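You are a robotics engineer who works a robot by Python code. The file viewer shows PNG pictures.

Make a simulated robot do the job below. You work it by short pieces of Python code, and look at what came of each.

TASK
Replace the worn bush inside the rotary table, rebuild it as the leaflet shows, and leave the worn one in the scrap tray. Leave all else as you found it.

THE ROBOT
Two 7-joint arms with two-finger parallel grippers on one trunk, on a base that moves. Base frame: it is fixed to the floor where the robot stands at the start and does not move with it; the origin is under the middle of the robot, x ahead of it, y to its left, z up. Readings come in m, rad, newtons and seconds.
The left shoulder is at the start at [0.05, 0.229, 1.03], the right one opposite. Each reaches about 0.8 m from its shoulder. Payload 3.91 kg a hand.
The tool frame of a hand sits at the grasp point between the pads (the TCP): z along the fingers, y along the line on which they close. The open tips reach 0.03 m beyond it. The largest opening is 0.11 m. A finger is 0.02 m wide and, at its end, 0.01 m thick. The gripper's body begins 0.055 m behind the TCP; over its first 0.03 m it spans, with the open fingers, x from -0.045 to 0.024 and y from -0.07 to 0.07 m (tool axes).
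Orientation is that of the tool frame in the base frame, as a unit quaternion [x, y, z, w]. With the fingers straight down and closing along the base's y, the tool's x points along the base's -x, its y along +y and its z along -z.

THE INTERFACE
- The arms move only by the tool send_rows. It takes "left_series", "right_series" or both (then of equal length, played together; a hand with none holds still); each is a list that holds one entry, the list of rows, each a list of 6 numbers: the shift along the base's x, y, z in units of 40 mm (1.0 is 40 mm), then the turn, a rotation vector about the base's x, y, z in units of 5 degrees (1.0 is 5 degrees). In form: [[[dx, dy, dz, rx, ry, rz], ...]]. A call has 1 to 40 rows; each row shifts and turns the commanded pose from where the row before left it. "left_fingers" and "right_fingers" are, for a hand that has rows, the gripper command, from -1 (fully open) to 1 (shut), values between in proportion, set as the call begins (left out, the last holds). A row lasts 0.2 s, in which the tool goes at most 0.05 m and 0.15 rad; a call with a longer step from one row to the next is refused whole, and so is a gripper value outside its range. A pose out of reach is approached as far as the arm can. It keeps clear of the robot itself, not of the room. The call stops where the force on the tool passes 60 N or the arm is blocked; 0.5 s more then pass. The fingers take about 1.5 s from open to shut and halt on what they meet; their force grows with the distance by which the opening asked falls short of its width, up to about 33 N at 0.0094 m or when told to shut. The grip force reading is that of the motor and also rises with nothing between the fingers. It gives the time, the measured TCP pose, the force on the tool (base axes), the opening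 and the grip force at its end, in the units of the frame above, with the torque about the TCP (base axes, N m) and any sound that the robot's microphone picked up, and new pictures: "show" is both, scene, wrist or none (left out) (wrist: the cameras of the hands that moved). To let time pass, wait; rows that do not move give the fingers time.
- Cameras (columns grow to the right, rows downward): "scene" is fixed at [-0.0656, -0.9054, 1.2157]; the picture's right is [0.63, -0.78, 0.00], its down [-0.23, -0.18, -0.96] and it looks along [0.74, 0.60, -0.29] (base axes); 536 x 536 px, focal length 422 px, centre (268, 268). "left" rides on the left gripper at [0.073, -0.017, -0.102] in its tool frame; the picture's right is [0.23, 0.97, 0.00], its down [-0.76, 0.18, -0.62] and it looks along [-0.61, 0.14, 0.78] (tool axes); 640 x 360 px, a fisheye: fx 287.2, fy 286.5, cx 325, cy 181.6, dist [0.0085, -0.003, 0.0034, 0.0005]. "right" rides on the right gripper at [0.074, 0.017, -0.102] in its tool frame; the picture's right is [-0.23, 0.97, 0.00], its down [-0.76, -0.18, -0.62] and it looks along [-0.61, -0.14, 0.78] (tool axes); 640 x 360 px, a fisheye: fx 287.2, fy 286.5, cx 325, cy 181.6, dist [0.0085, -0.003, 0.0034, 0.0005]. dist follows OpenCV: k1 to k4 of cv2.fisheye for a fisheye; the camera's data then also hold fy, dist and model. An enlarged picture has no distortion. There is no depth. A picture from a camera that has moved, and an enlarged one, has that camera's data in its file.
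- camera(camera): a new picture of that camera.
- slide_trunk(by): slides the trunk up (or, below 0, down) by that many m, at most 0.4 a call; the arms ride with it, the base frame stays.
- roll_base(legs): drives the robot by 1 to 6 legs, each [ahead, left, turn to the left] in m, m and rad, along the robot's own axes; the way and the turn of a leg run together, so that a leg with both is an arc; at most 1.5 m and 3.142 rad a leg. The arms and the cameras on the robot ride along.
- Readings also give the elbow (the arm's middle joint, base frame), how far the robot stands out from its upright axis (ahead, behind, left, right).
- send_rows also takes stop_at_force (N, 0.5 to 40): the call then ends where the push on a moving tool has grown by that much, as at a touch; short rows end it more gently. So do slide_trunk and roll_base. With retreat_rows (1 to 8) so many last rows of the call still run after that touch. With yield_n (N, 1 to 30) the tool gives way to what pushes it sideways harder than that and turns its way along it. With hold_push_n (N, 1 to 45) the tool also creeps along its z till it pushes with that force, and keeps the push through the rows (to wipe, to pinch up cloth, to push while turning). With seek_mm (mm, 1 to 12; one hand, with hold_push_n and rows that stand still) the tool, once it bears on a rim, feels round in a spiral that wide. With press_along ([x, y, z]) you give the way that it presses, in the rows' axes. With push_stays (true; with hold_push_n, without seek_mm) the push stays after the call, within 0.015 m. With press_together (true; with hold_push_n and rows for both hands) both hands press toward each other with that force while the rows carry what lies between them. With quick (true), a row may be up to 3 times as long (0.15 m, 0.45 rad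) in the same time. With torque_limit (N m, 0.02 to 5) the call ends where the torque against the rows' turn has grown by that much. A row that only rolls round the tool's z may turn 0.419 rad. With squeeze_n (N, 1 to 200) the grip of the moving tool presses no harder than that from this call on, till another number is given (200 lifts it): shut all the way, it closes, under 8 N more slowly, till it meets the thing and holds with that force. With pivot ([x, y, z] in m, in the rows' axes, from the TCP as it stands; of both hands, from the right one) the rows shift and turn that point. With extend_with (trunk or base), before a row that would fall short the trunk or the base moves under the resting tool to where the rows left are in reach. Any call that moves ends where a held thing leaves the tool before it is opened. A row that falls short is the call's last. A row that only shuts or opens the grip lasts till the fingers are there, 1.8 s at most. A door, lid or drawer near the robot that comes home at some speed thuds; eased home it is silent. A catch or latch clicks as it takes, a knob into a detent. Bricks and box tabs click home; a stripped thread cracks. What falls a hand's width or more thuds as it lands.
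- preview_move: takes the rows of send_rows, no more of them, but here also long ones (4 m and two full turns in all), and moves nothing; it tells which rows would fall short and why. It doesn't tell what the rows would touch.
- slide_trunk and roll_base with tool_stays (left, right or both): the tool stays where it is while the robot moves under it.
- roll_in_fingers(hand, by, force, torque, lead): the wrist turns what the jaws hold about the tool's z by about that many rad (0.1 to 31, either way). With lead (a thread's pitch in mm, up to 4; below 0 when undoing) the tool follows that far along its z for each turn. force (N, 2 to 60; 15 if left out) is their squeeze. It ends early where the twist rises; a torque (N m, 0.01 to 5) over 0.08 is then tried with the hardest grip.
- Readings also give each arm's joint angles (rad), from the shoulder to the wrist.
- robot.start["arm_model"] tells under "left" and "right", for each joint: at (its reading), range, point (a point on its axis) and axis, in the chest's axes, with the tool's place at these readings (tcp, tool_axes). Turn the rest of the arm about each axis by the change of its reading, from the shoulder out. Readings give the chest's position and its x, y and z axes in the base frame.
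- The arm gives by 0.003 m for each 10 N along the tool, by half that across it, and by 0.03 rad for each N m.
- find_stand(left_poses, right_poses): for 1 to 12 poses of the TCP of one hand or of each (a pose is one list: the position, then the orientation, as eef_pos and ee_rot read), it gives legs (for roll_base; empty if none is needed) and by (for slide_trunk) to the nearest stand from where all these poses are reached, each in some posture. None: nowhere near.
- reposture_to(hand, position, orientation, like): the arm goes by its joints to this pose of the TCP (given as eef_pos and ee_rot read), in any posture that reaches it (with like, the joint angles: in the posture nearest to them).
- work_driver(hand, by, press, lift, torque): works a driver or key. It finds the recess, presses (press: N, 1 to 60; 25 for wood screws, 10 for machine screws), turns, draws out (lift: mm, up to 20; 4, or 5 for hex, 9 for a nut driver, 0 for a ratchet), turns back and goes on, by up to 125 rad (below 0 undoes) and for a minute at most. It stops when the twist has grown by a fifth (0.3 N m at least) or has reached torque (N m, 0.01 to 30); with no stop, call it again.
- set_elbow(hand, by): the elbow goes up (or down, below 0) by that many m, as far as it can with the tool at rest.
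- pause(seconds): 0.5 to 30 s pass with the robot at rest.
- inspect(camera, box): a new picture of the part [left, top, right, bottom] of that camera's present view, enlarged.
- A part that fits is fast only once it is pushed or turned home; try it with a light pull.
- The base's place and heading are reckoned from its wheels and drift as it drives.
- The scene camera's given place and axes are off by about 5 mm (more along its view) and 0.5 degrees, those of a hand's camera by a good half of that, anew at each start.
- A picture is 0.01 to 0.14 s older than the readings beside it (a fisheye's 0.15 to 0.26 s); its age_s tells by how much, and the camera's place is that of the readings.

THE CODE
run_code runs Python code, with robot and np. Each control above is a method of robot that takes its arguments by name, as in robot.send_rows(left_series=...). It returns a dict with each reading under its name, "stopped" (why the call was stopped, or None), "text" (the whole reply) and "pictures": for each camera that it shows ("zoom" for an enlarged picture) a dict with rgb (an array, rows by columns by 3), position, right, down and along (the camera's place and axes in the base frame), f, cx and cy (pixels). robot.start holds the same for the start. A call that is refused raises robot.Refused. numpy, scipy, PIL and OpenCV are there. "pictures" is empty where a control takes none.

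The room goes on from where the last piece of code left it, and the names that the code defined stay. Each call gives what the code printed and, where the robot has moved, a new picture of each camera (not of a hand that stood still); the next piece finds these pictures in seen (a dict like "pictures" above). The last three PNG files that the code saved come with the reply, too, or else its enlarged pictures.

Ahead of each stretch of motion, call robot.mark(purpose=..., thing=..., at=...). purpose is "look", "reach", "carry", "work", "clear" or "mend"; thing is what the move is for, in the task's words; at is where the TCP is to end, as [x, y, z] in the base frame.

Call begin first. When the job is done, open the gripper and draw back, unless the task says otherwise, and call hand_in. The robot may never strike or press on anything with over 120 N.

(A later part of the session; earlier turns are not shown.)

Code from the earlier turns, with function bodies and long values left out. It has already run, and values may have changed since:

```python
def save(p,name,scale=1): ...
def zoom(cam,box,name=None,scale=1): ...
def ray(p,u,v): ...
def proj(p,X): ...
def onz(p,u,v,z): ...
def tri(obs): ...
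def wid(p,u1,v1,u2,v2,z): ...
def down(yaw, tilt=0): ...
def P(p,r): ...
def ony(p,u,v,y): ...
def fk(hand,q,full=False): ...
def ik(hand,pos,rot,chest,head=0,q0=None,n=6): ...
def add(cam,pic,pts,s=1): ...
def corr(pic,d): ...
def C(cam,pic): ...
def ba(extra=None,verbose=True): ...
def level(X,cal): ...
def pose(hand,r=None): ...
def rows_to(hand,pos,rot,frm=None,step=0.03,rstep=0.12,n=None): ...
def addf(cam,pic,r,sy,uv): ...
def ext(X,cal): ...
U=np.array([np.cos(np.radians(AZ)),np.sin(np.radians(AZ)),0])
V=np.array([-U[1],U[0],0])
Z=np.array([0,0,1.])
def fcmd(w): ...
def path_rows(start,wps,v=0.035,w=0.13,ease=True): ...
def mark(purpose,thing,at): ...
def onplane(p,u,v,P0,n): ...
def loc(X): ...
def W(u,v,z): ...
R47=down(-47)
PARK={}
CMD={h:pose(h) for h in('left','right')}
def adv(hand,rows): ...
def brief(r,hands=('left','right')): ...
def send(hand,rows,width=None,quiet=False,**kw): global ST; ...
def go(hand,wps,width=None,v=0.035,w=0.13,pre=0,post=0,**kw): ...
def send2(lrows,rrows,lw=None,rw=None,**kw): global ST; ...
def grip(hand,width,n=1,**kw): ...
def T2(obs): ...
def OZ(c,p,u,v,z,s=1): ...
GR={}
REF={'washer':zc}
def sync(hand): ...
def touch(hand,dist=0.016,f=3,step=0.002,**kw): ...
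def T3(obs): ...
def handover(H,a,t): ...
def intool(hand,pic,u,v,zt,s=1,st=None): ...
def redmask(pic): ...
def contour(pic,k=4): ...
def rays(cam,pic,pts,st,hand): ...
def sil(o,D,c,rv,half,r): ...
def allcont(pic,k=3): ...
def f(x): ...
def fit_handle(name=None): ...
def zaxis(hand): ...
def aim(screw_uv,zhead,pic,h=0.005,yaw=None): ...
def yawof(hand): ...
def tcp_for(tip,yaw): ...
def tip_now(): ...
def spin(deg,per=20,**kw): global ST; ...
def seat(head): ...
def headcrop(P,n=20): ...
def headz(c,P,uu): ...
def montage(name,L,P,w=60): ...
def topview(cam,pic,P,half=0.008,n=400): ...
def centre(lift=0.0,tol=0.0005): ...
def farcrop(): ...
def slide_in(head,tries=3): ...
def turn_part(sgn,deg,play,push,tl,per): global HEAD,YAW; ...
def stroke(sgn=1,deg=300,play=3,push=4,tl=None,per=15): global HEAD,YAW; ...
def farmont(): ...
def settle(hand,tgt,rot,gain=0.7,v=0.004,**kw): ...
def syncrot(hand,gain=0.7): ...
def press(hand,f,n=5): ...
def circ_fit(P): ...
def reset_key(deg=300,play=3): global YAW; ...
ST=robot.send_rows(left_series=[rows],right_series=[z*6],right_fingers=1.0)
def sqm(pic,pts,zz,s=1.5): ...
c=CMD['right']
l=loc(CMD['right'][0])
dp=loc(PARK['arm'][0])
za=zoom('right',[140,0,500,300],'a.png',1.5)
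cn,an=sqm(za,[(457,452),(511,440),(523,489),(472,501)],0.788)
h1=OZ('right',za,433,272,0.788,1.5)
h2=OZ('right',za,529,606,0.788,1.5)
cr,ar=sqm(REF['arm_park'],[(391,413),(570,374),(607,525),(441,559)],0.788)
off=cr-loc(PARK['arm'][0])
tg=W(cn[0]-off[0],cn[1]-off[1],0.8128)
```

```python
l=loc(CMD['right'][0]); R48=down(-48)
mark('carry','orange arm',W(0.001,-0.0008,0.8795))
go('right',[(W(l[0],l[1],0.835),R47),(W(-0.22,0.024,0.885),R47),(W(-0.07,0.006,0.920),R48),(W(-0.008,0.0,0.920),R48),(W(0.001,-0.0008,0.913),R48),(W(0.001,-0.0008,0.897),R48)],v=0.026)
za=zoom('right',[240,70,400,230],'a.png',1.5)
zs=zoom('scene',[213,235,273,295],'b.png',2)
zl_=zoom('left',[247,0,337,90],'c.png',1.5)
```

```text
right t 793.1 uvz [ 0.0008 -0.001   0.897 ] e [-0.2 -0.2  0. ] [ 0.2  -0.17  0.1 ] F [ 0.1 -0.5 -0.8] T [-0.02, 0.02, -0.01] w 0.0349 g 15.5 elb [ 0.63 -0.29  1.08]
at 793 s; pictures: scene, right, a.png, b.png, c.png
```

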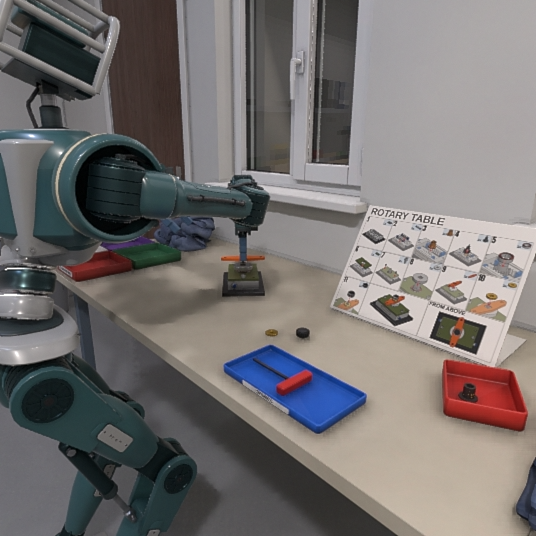

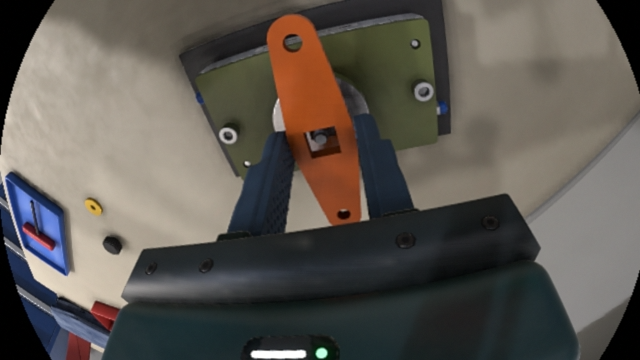

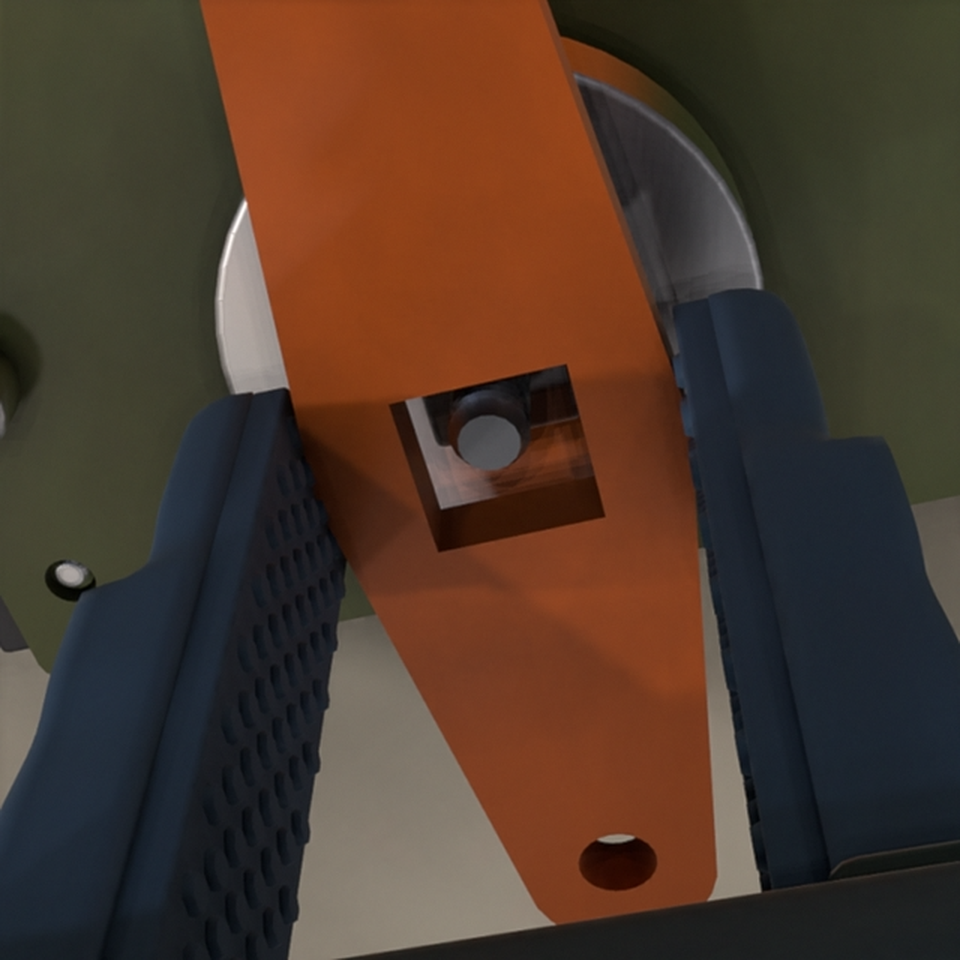

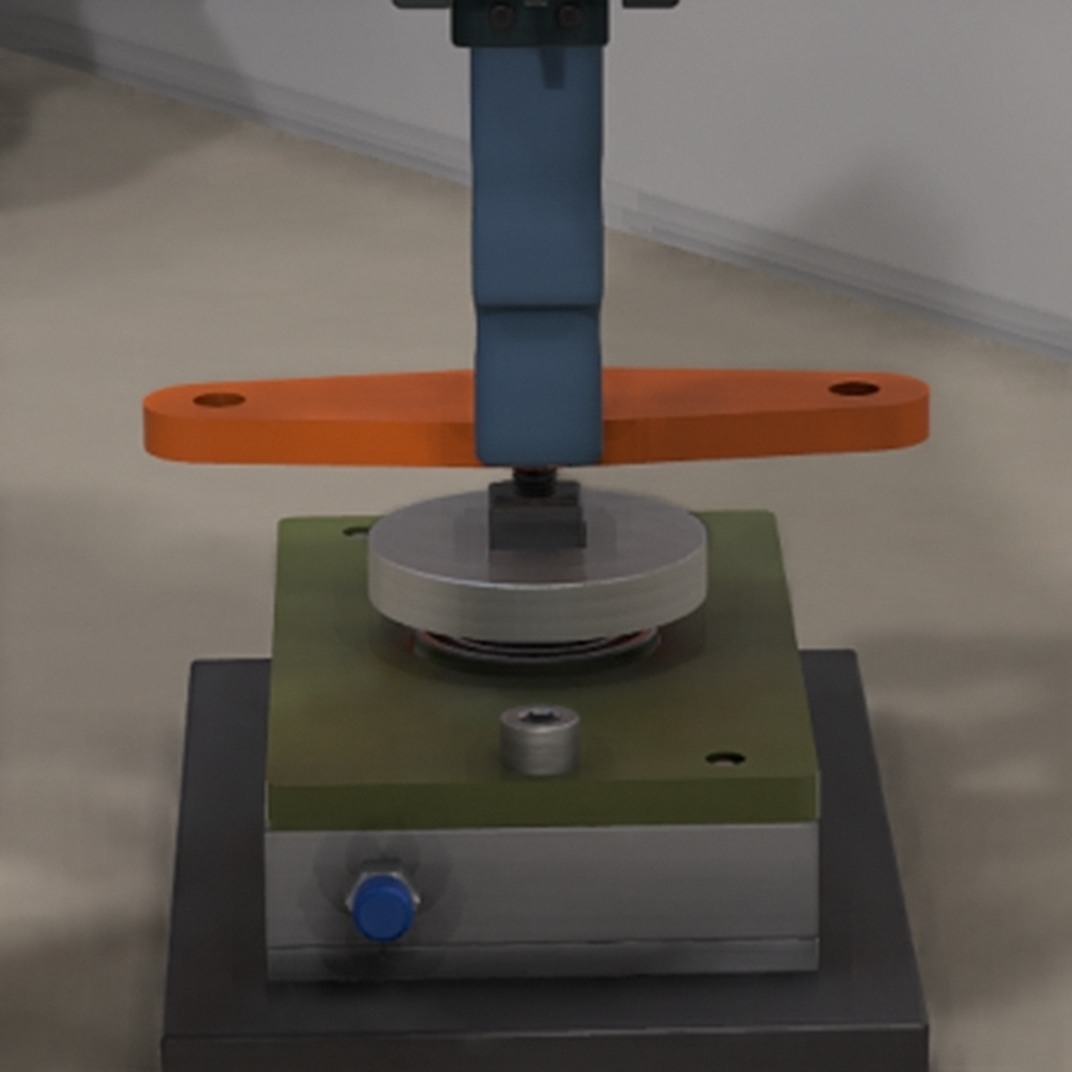

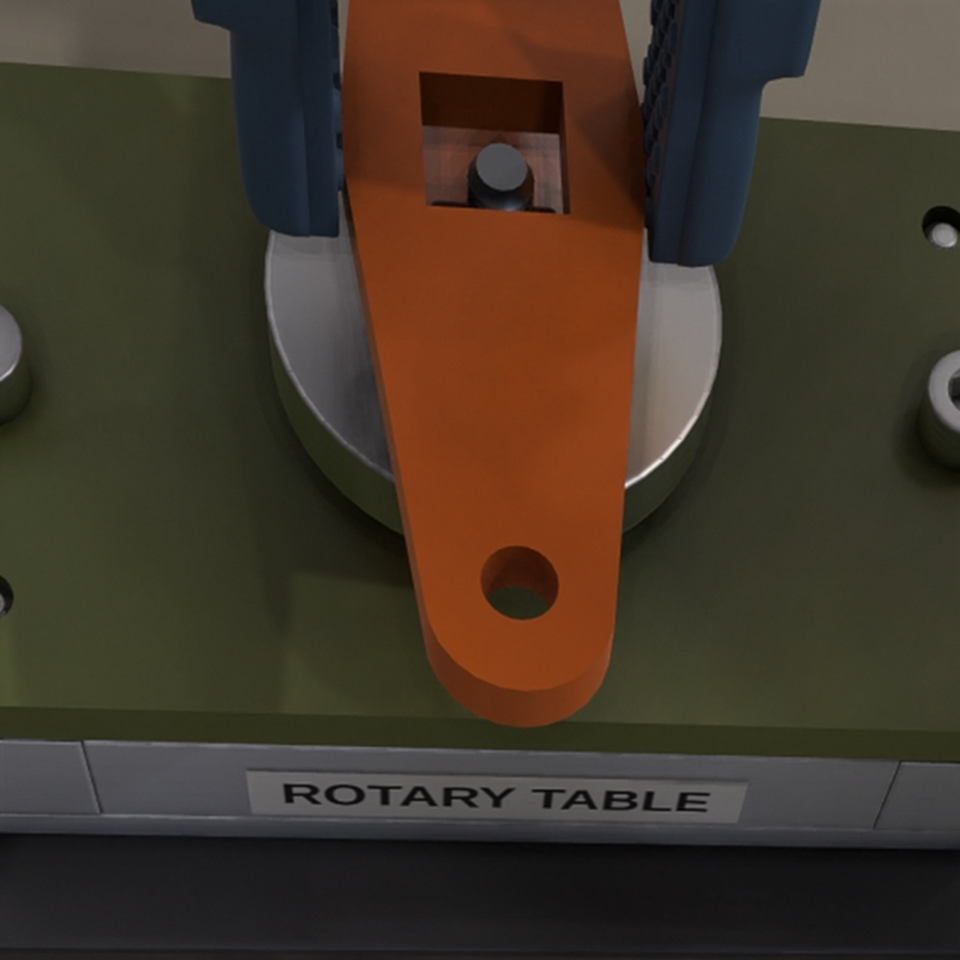

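```python
settle('right',W(0.0003,-0.0005,0.891),R48,gain=0.7,v=0.004)
touch('right',0.016,3)
za=zoom('right',[240,70,400,230],'a.png',1.5)
zs=zoom('scene',[213,235,273,295],'b.png',2)
zl_=zoom('left',[247,0,337,90],'c.png',1.5)
```

```text
right t 794.1 uvz [0.0023 0.0002 0.8907] e [ 2.   0.7 -0.3] [ 0.2  -0.17  0.1 ] F [ 1.3 -0.1 -1.4] T [0.02, 0.01, -0.02] w 0.0349 g 15.6 elb [ 0.64 -0.29  1.07]
right t 796.2 uvz [ 0.0007 -0.0012  0.8803] e [ 0.4 -0.7  0. ] [ 0.2  -0.17  0.1 ] F [-0.7  0.1 -0.5] T [0.03, -0.01, -0.01] w 0.0349 g 15.8 elb [ 0.64 -0.29  1.07]
  >> ["stopped in row 8 (right hand): the force on the tool changed by as much as was asked; the commanded pose now lies on the row's line, as far along as the tool got"]
at 796 s; pictures: scene, right, a.png, b.png, c.png
```

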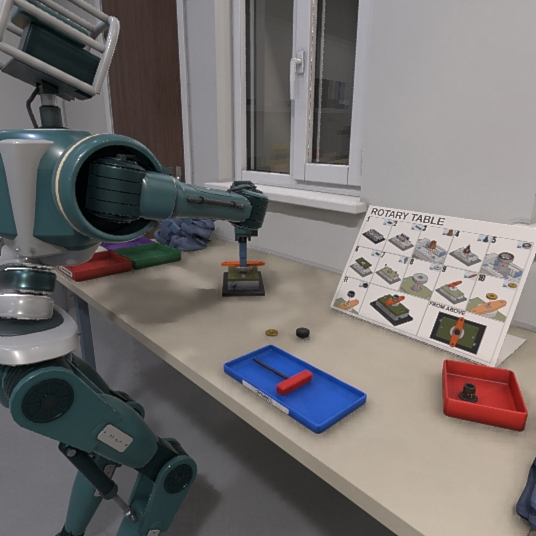

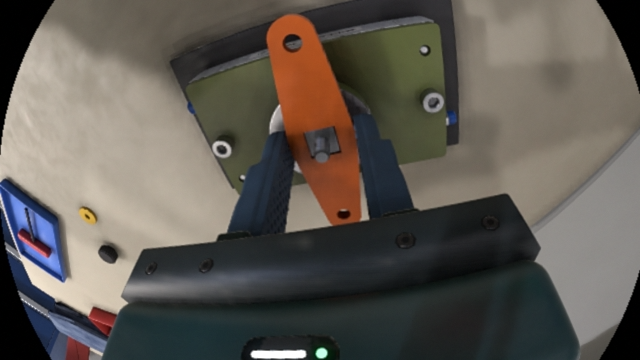

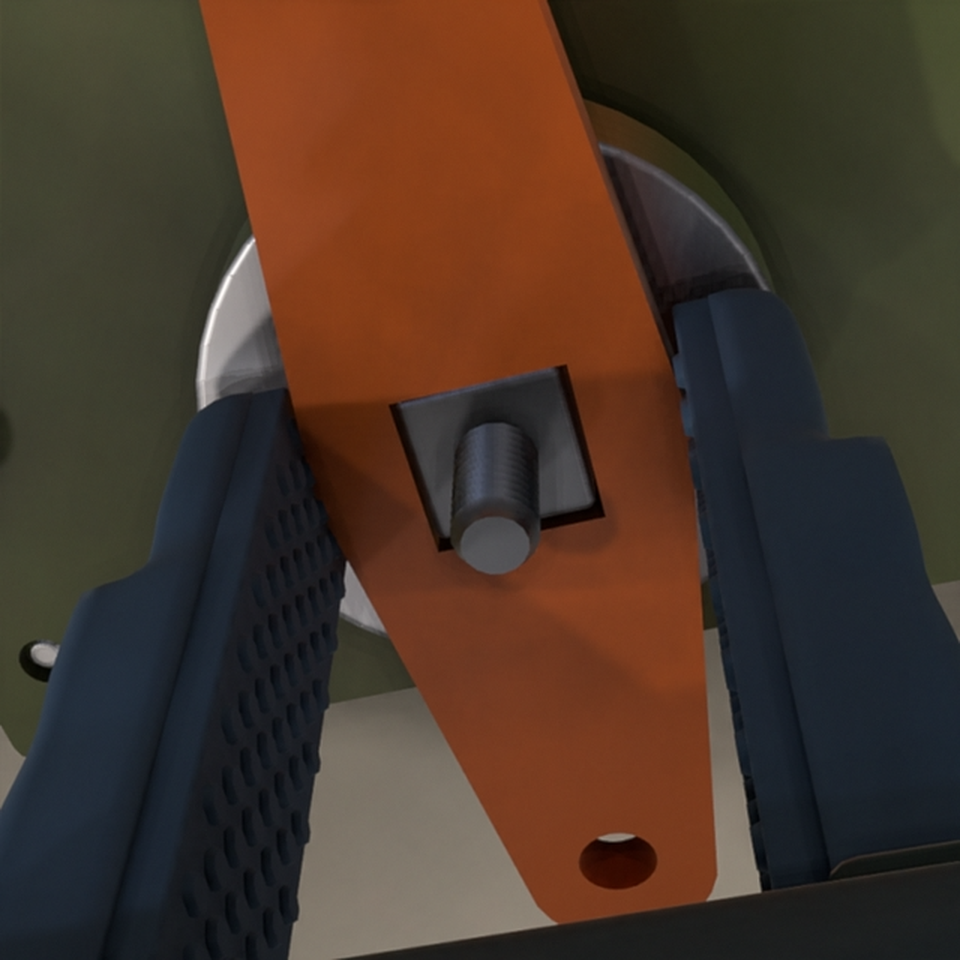

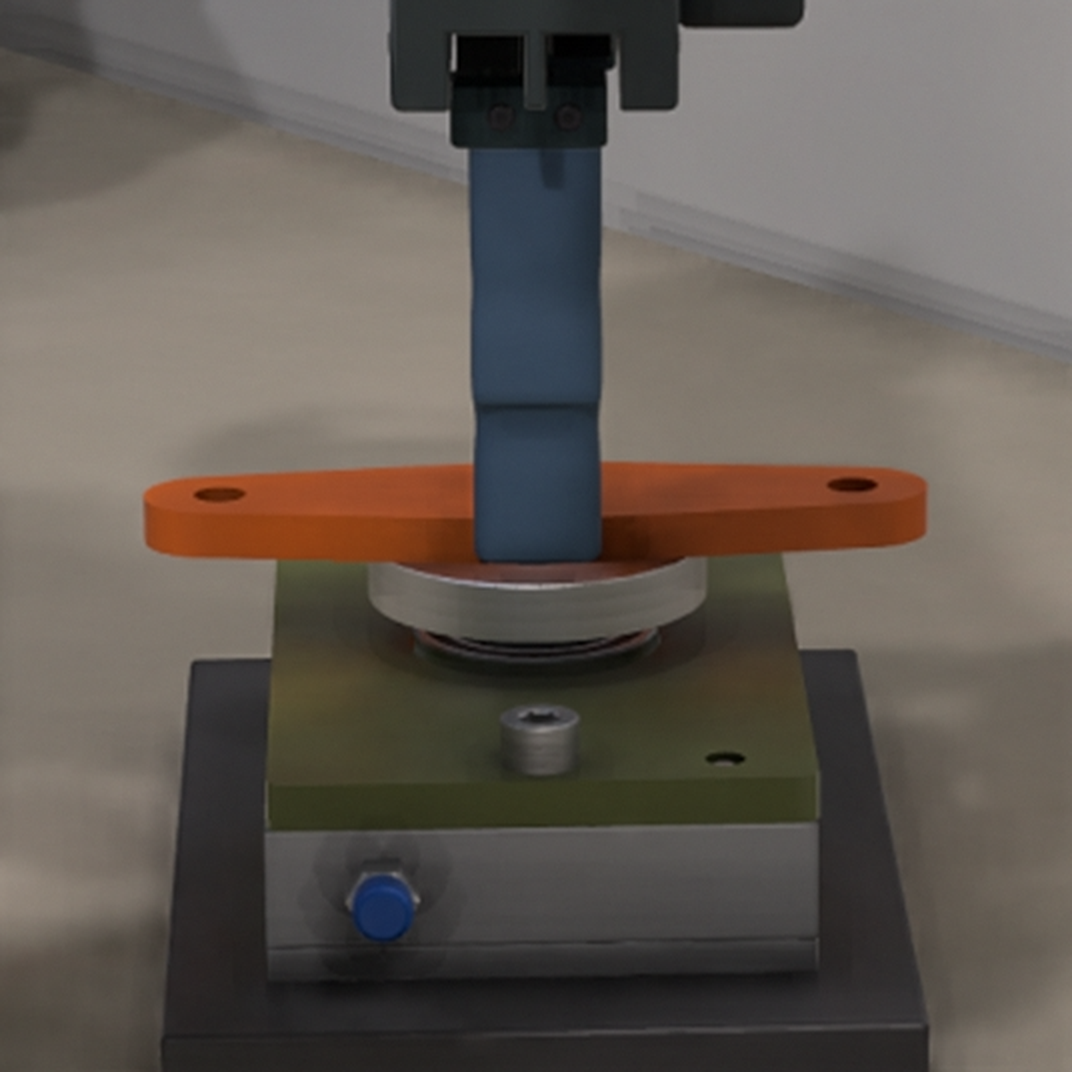

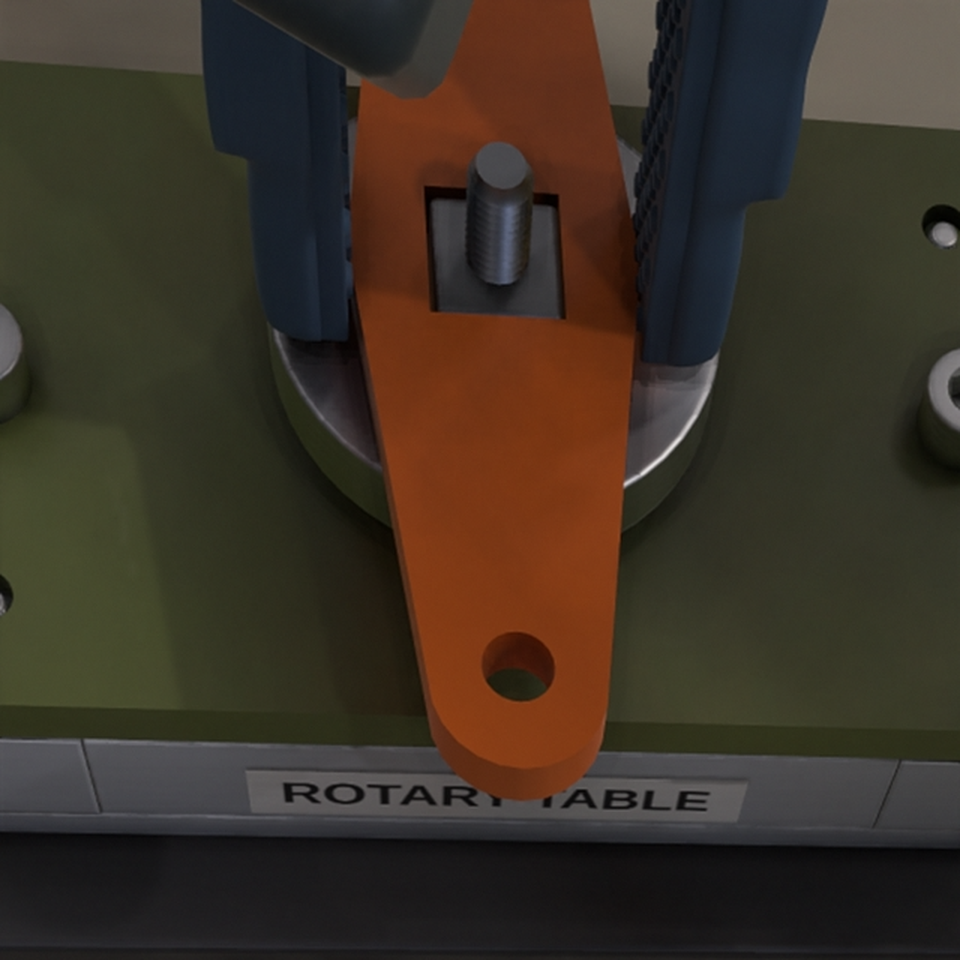

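```python
l=loc(CMD['right'][0])
mark('clear','orange arm',W(l[0],l[1],0.912))
go('right',[(W(l[0],l[1],0.912),R48)],width=0.045,v=0.02,pre=2,squeeze_n=200)
dp=loc(PARK['washer'][0]); print(dp)
mark('reach','washer',PARK['washer'][0])
go('right',[(W(-0.03,-0.005,0.918),R47),(W(dp[0]+0.05,dp[1]+0.009,0.882),R47),(W(dp[0],dp[1],0.850),R47),(W(dp[0],dp[1],0.830),R47)],v=0.038)
za=zoom('right',[240,70,400,230],'a.png',1.5); save(REF['washer'],'c.png',1.5); print(REF['washer']['f'],za['f'],loc(GR['washer'][0]))
zs=zoom('scene',[255,315,315,350],'b.png',1.5)
```

```text
right t 798.1 uvz [0.0019 0.0004 0.9103] e [ 1.6  0.9 -1.7] [ 0.2  -0.17  0.1 ] F [-0.4 -1.   0.2] T [0.02, -0.01, 0.01] w 0.045 g 0.0 elb [ 0.64 -0.29  1.09]
[-0.3404 -0.0594  0.8121]
right t 800.9 uvz [-0.341  -0.0588  0.8294] e [-0.7  0.6 -0.6] [ 0.15 -0.06 -0.13] F [0.6 0.1 0.3] T [0.01, 0.0, 0.03] w 0.045 g 0.0 elb [ 0.42 -0.55  1.06]
1061.9 1061.9 [0.0017 0.0008 0.8872]
at 801 s; pictures: scene, right, a.png, c.png, b.png
```

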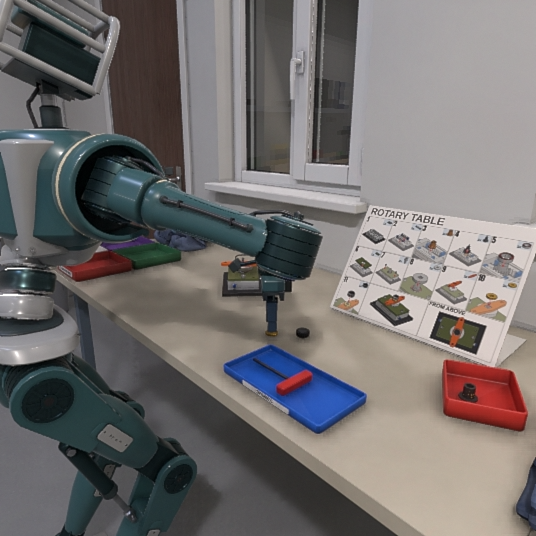

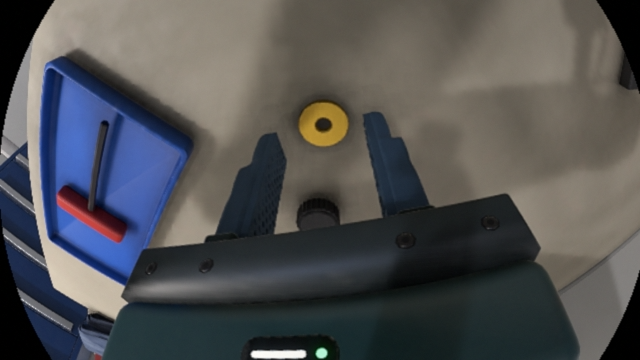

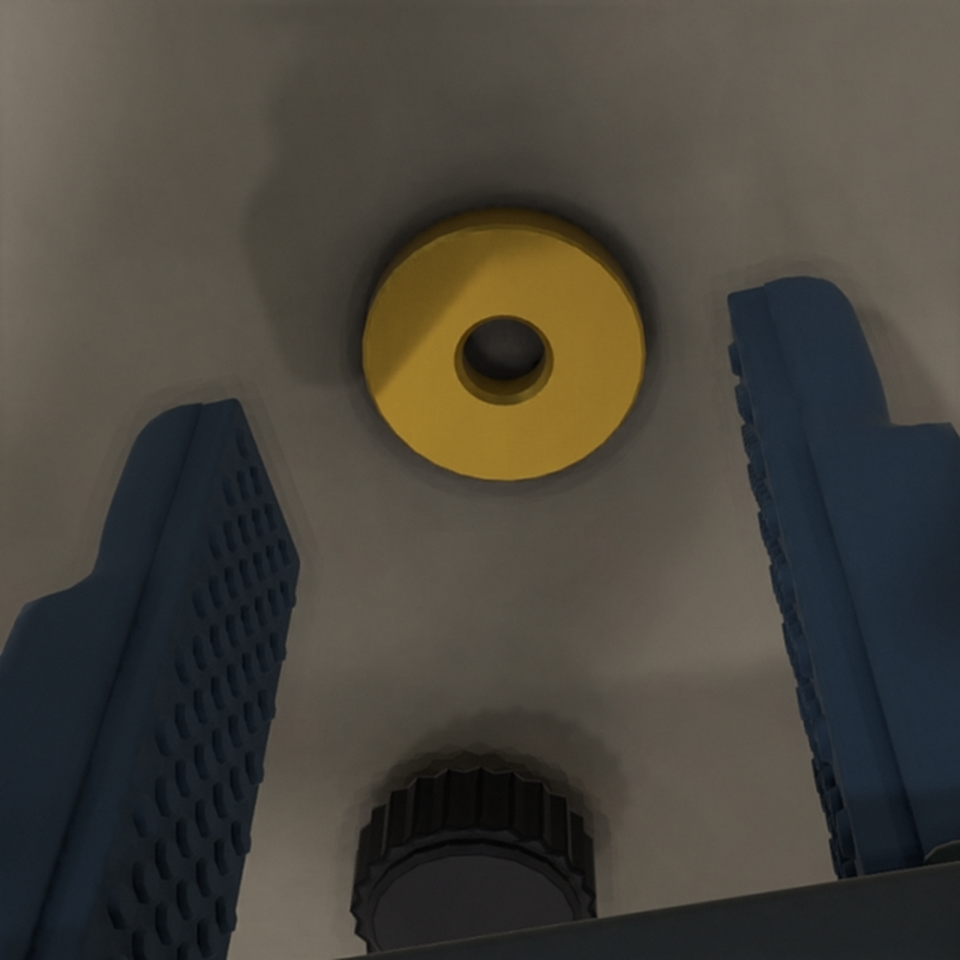

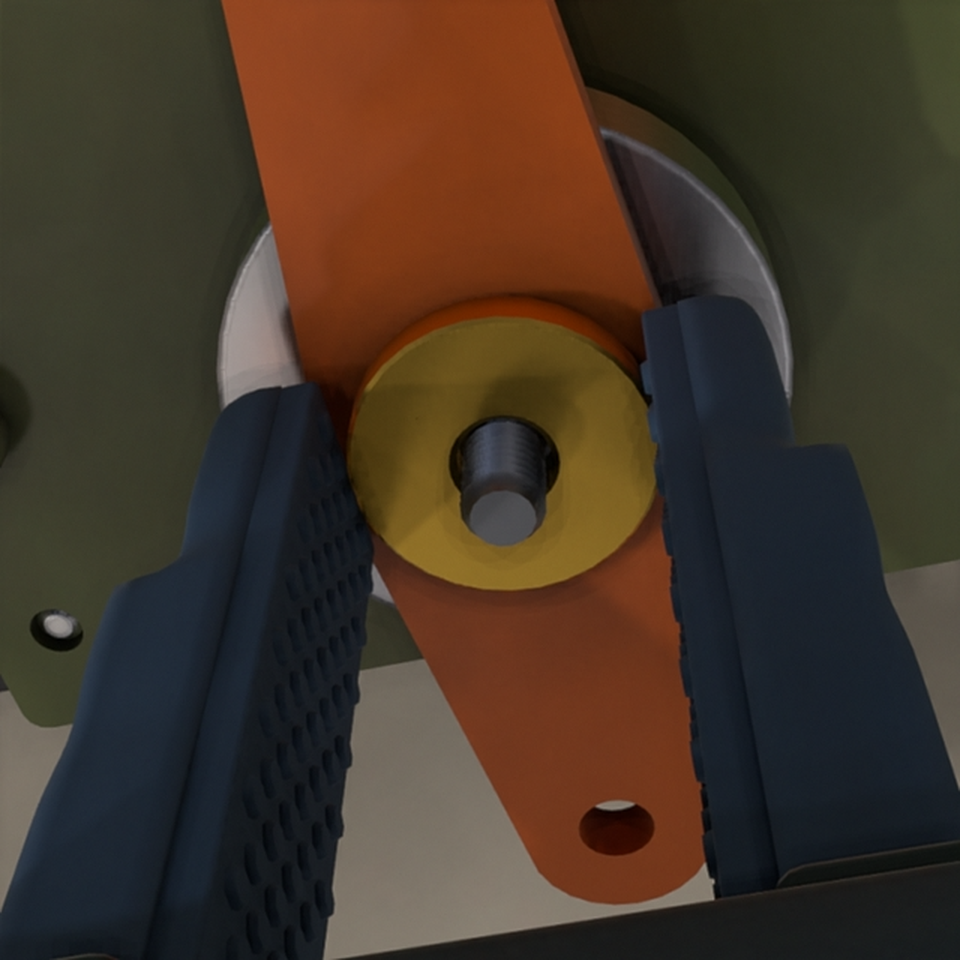

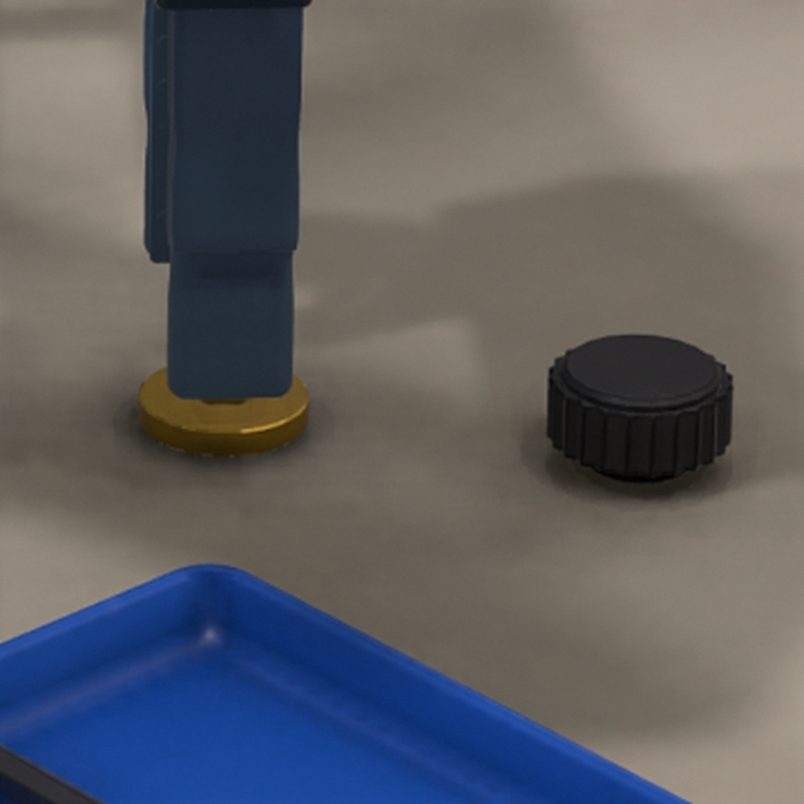

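```python
cn=OZ('right',za,504,360,0.785,1.5); cr=OZ('right',REF['washer'],504,462,0.8872-0.0271,1.5); off=cr-loc(GR['washer'][0]); print(cn,cr,off)
tg=W(cn[0]-off[0],cn[1]-off[1],0.8119); print(loc(tg))
settle('right',tg,R47,gain=0.6,v=0.005)
zg=zoom('right',[240,70,400,230],'a.png',1.5)
zs=zoom('scene',[255,315,315,350],'b.png',1.5)
```

```text
[-0.34   -0.0583  0.785 ] [ 0.0004 -0.0011  0.8601] [-0.0013 -0.0019 -0.0271]
[-0.3387 -0.0564  0.8119]
right t 802.2 uvz [-0.3369 -0.0556  0.8126] e [1.8 0.9 0.7] [ 0.15 -0.06 -0.13] F [-0.8  0.2  0.1] T [0.0, 0.01, 0.02] w 0.045 g 0.3 elb [ 0.43 -0.55  1.06]
at 802 s; pictures: scene, right, a.png, b.png
```

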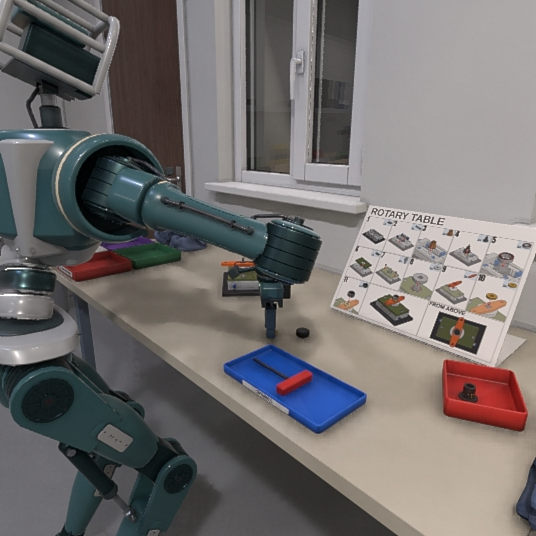

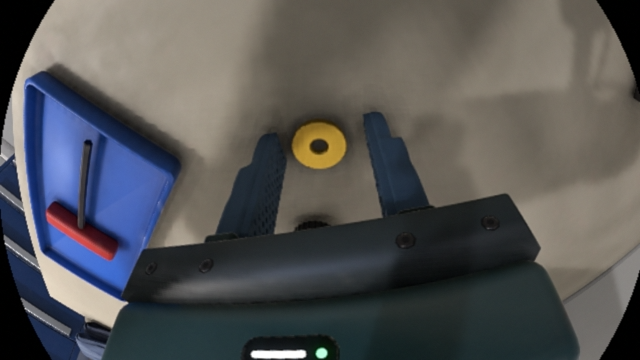

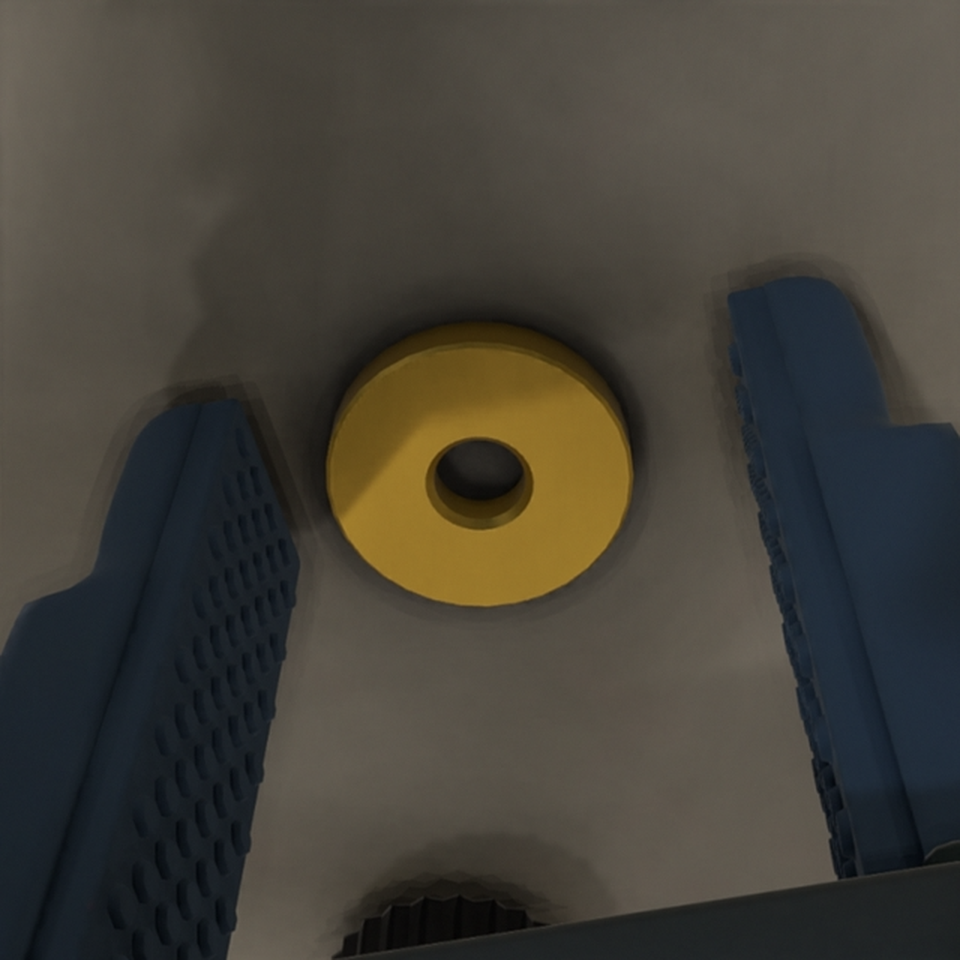

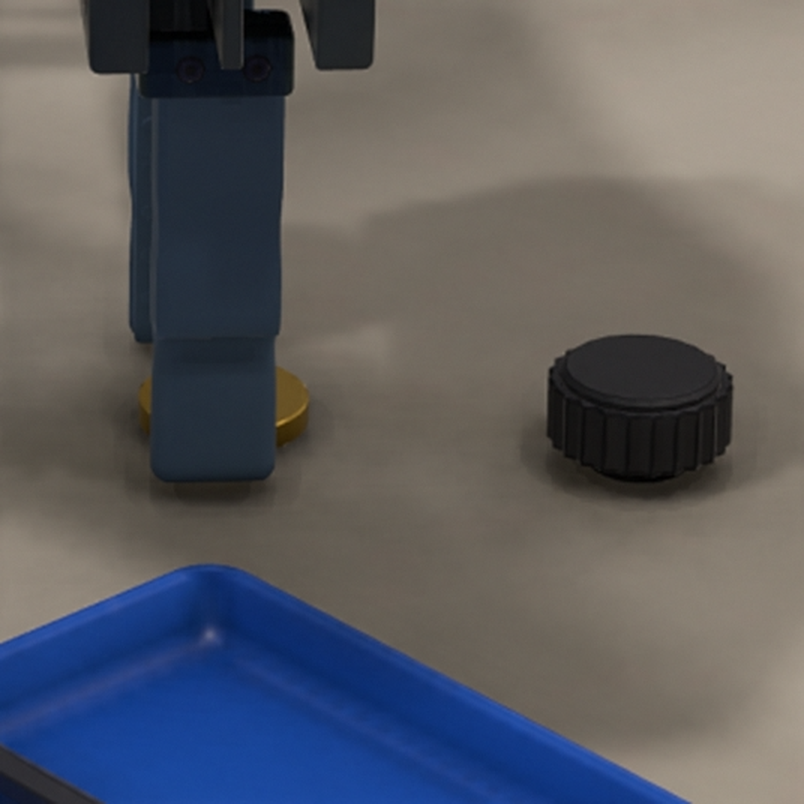

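```python
c=CMD['right']
go('right',[(c[0]-U*0.0018-V*0.0028-Z*0.0006,c[1])],v=0.002)
grip('right',0.0,n=4,squeeze_n=10)
zg=zoom('right',[240,70,400,230],'c.png',1.5)
assert 0.027<ST['right_width']<0.032
WZ=pose('right')[0][2]-0.780
l=loc(CMD['right'][0])
mark('carry','washer',W(0.0008,-0.0008,0.8875))
go('right',[(W(l[0],l[1],0.835),R47),(W(-0.28,-0.05,0.880),R47),(W(-0.07,-0.012,0.920),R47),(W(-0.008,-0.002,0.922),R47),(W(0.0008,-0.0008,0.918),R47),(W(0.0008,-0.0008,0.910),R47)],v=0.03)
za=zoom('right',[240,70,400,230],'a.png',1.5)
zs=zoom('scene',[228,243,258,273],'b.png',2)
zl_=zoom('left',[262,0,322,60],'c.png',1.5)
```

```text
right t 803.2 uvz [-0.3386 -0.0589  0.8114] e [1.9 0.4 0.1] [ 0.15 -0.06 -0.13] F [-0.3  0.1  0.7] T [-0.02, 0.02, 0.02] w 0.045 g 0.0 elb [ 0.43 -0.55  1.06]
right t 805.4 uvz [-0.3388 -0.0591  0.8114] e [1.7 0.1 0.1] [ 0.05 -0.11 -0.13] F [-0.5  0.9 -0.1] T [0.01, 0.01, -0.01] w 0.0291 g 7.7 elb [ 0.43 -0.55  1.06]
right t 809.1 uvz [ 0.0024 -0.0004  0.9095] e [ 1.6  0.4 -0.5] [ 0.11  0.05 -0.03] F [ 0.3  0.  -0.4] T [0.0, -0.04, 0.01] w 0.0291 g 7.5 elb [ 0.64 -0.29  1.08]
at 809 s; pictures: scene, right, a.png, b.png, c.png
```

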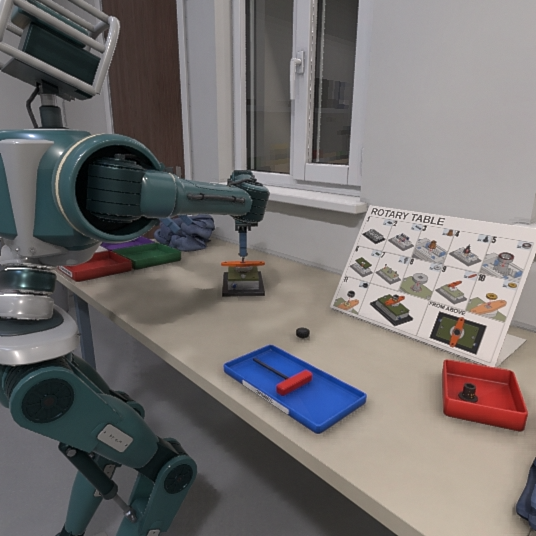

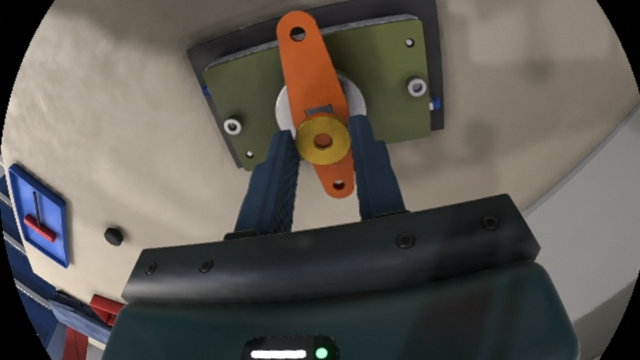

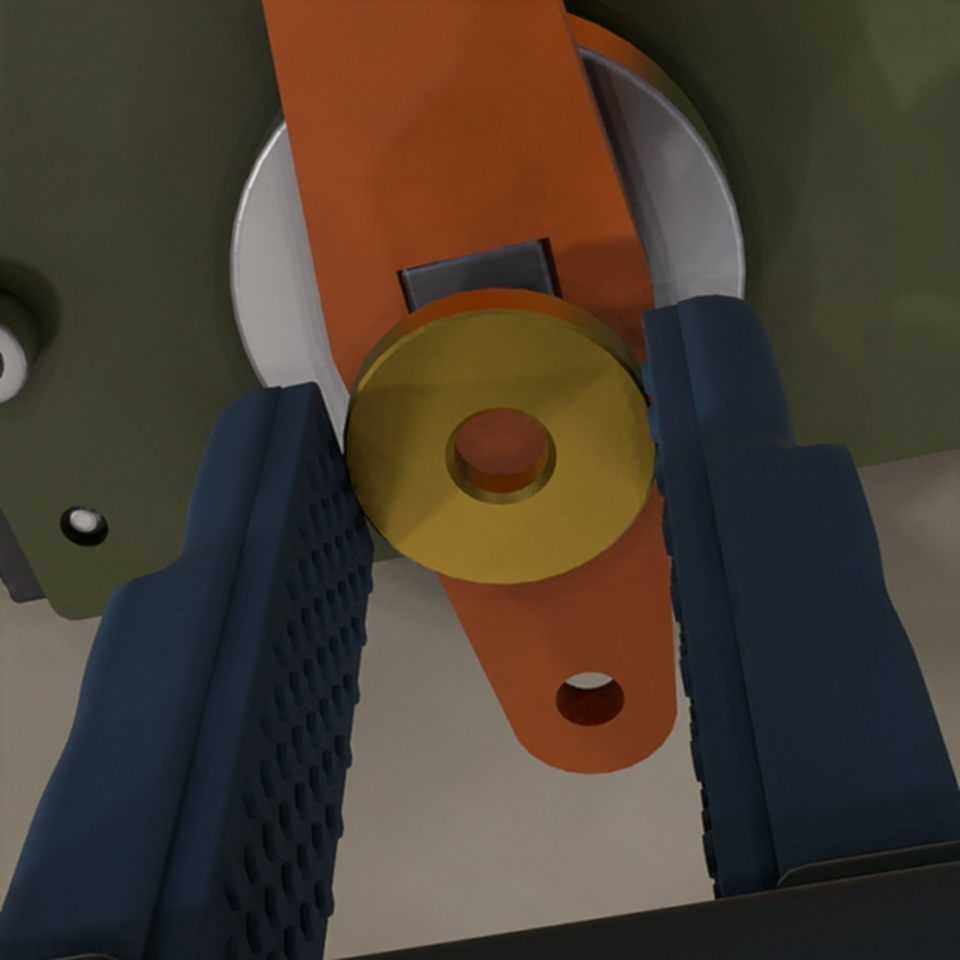

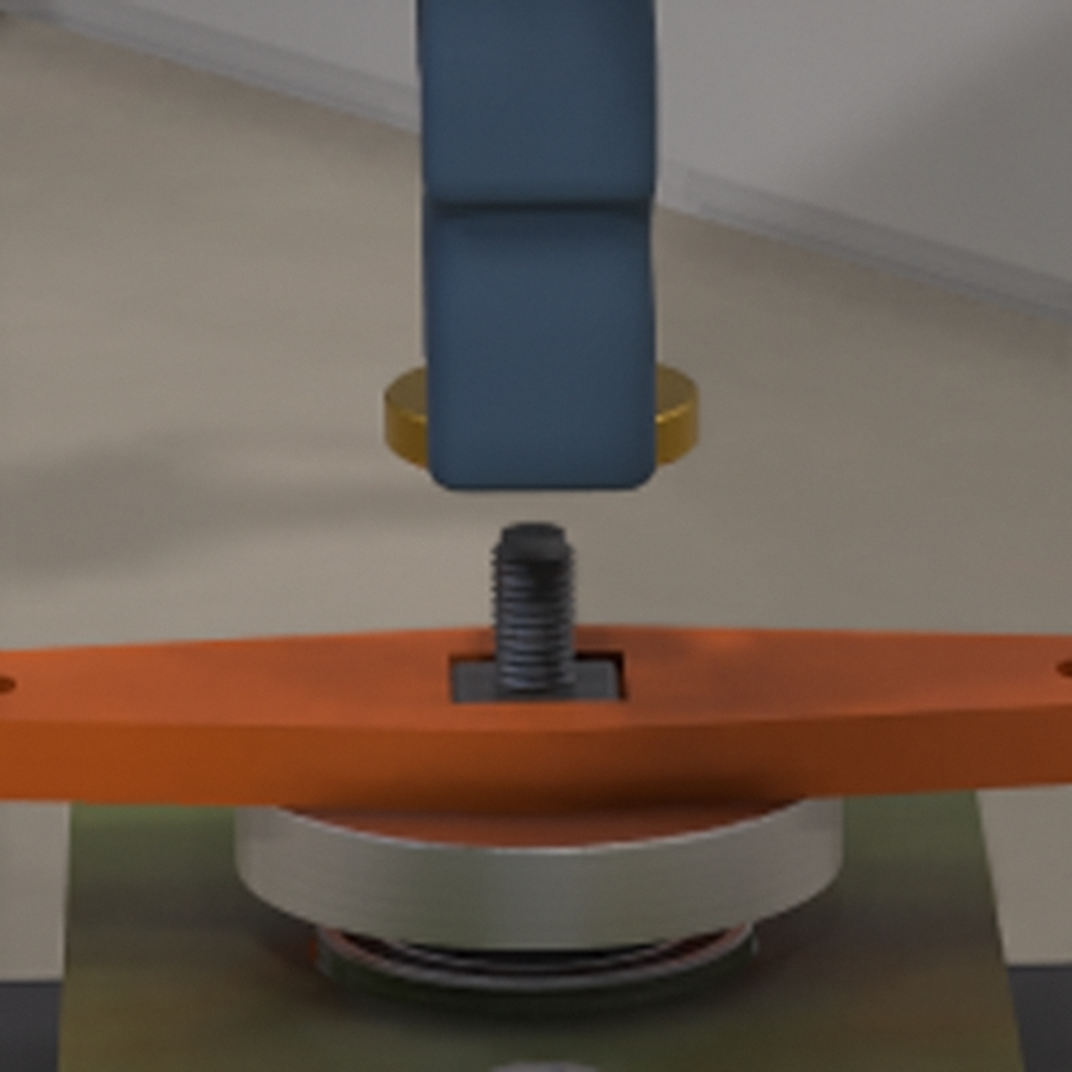

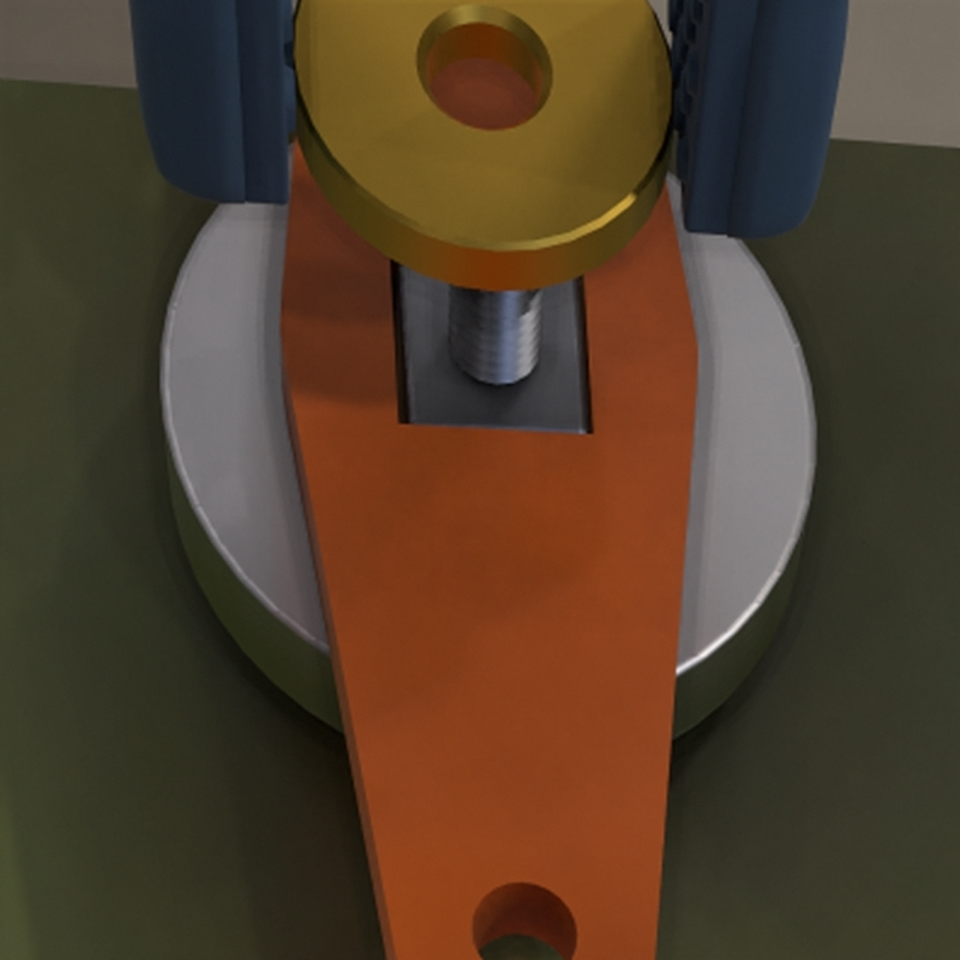

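```python
settle('right',W(0.0008,0.0006,0.9045),R47,gain=0.7,v=0.003)
zs=zoom('scene',[228,243,258,273],'b.png',2)
zl_=zoom('left',[262,0,322,60],'c.png',1.5)
```

```text
right t 810.1 uvz [0.0007 0.     0.9049] e [-0.1 -0.6  0.4] [ 0.05 -0.11 -0.18] F [ 0.7 -0.5 -0.1] T [-0.02, 0.02, 0.03] w 0.0291 g 7.8 elb [ 0.64 -0.29  1.08]
at 810 s; pictures: scene, right, b.png, c.png
```

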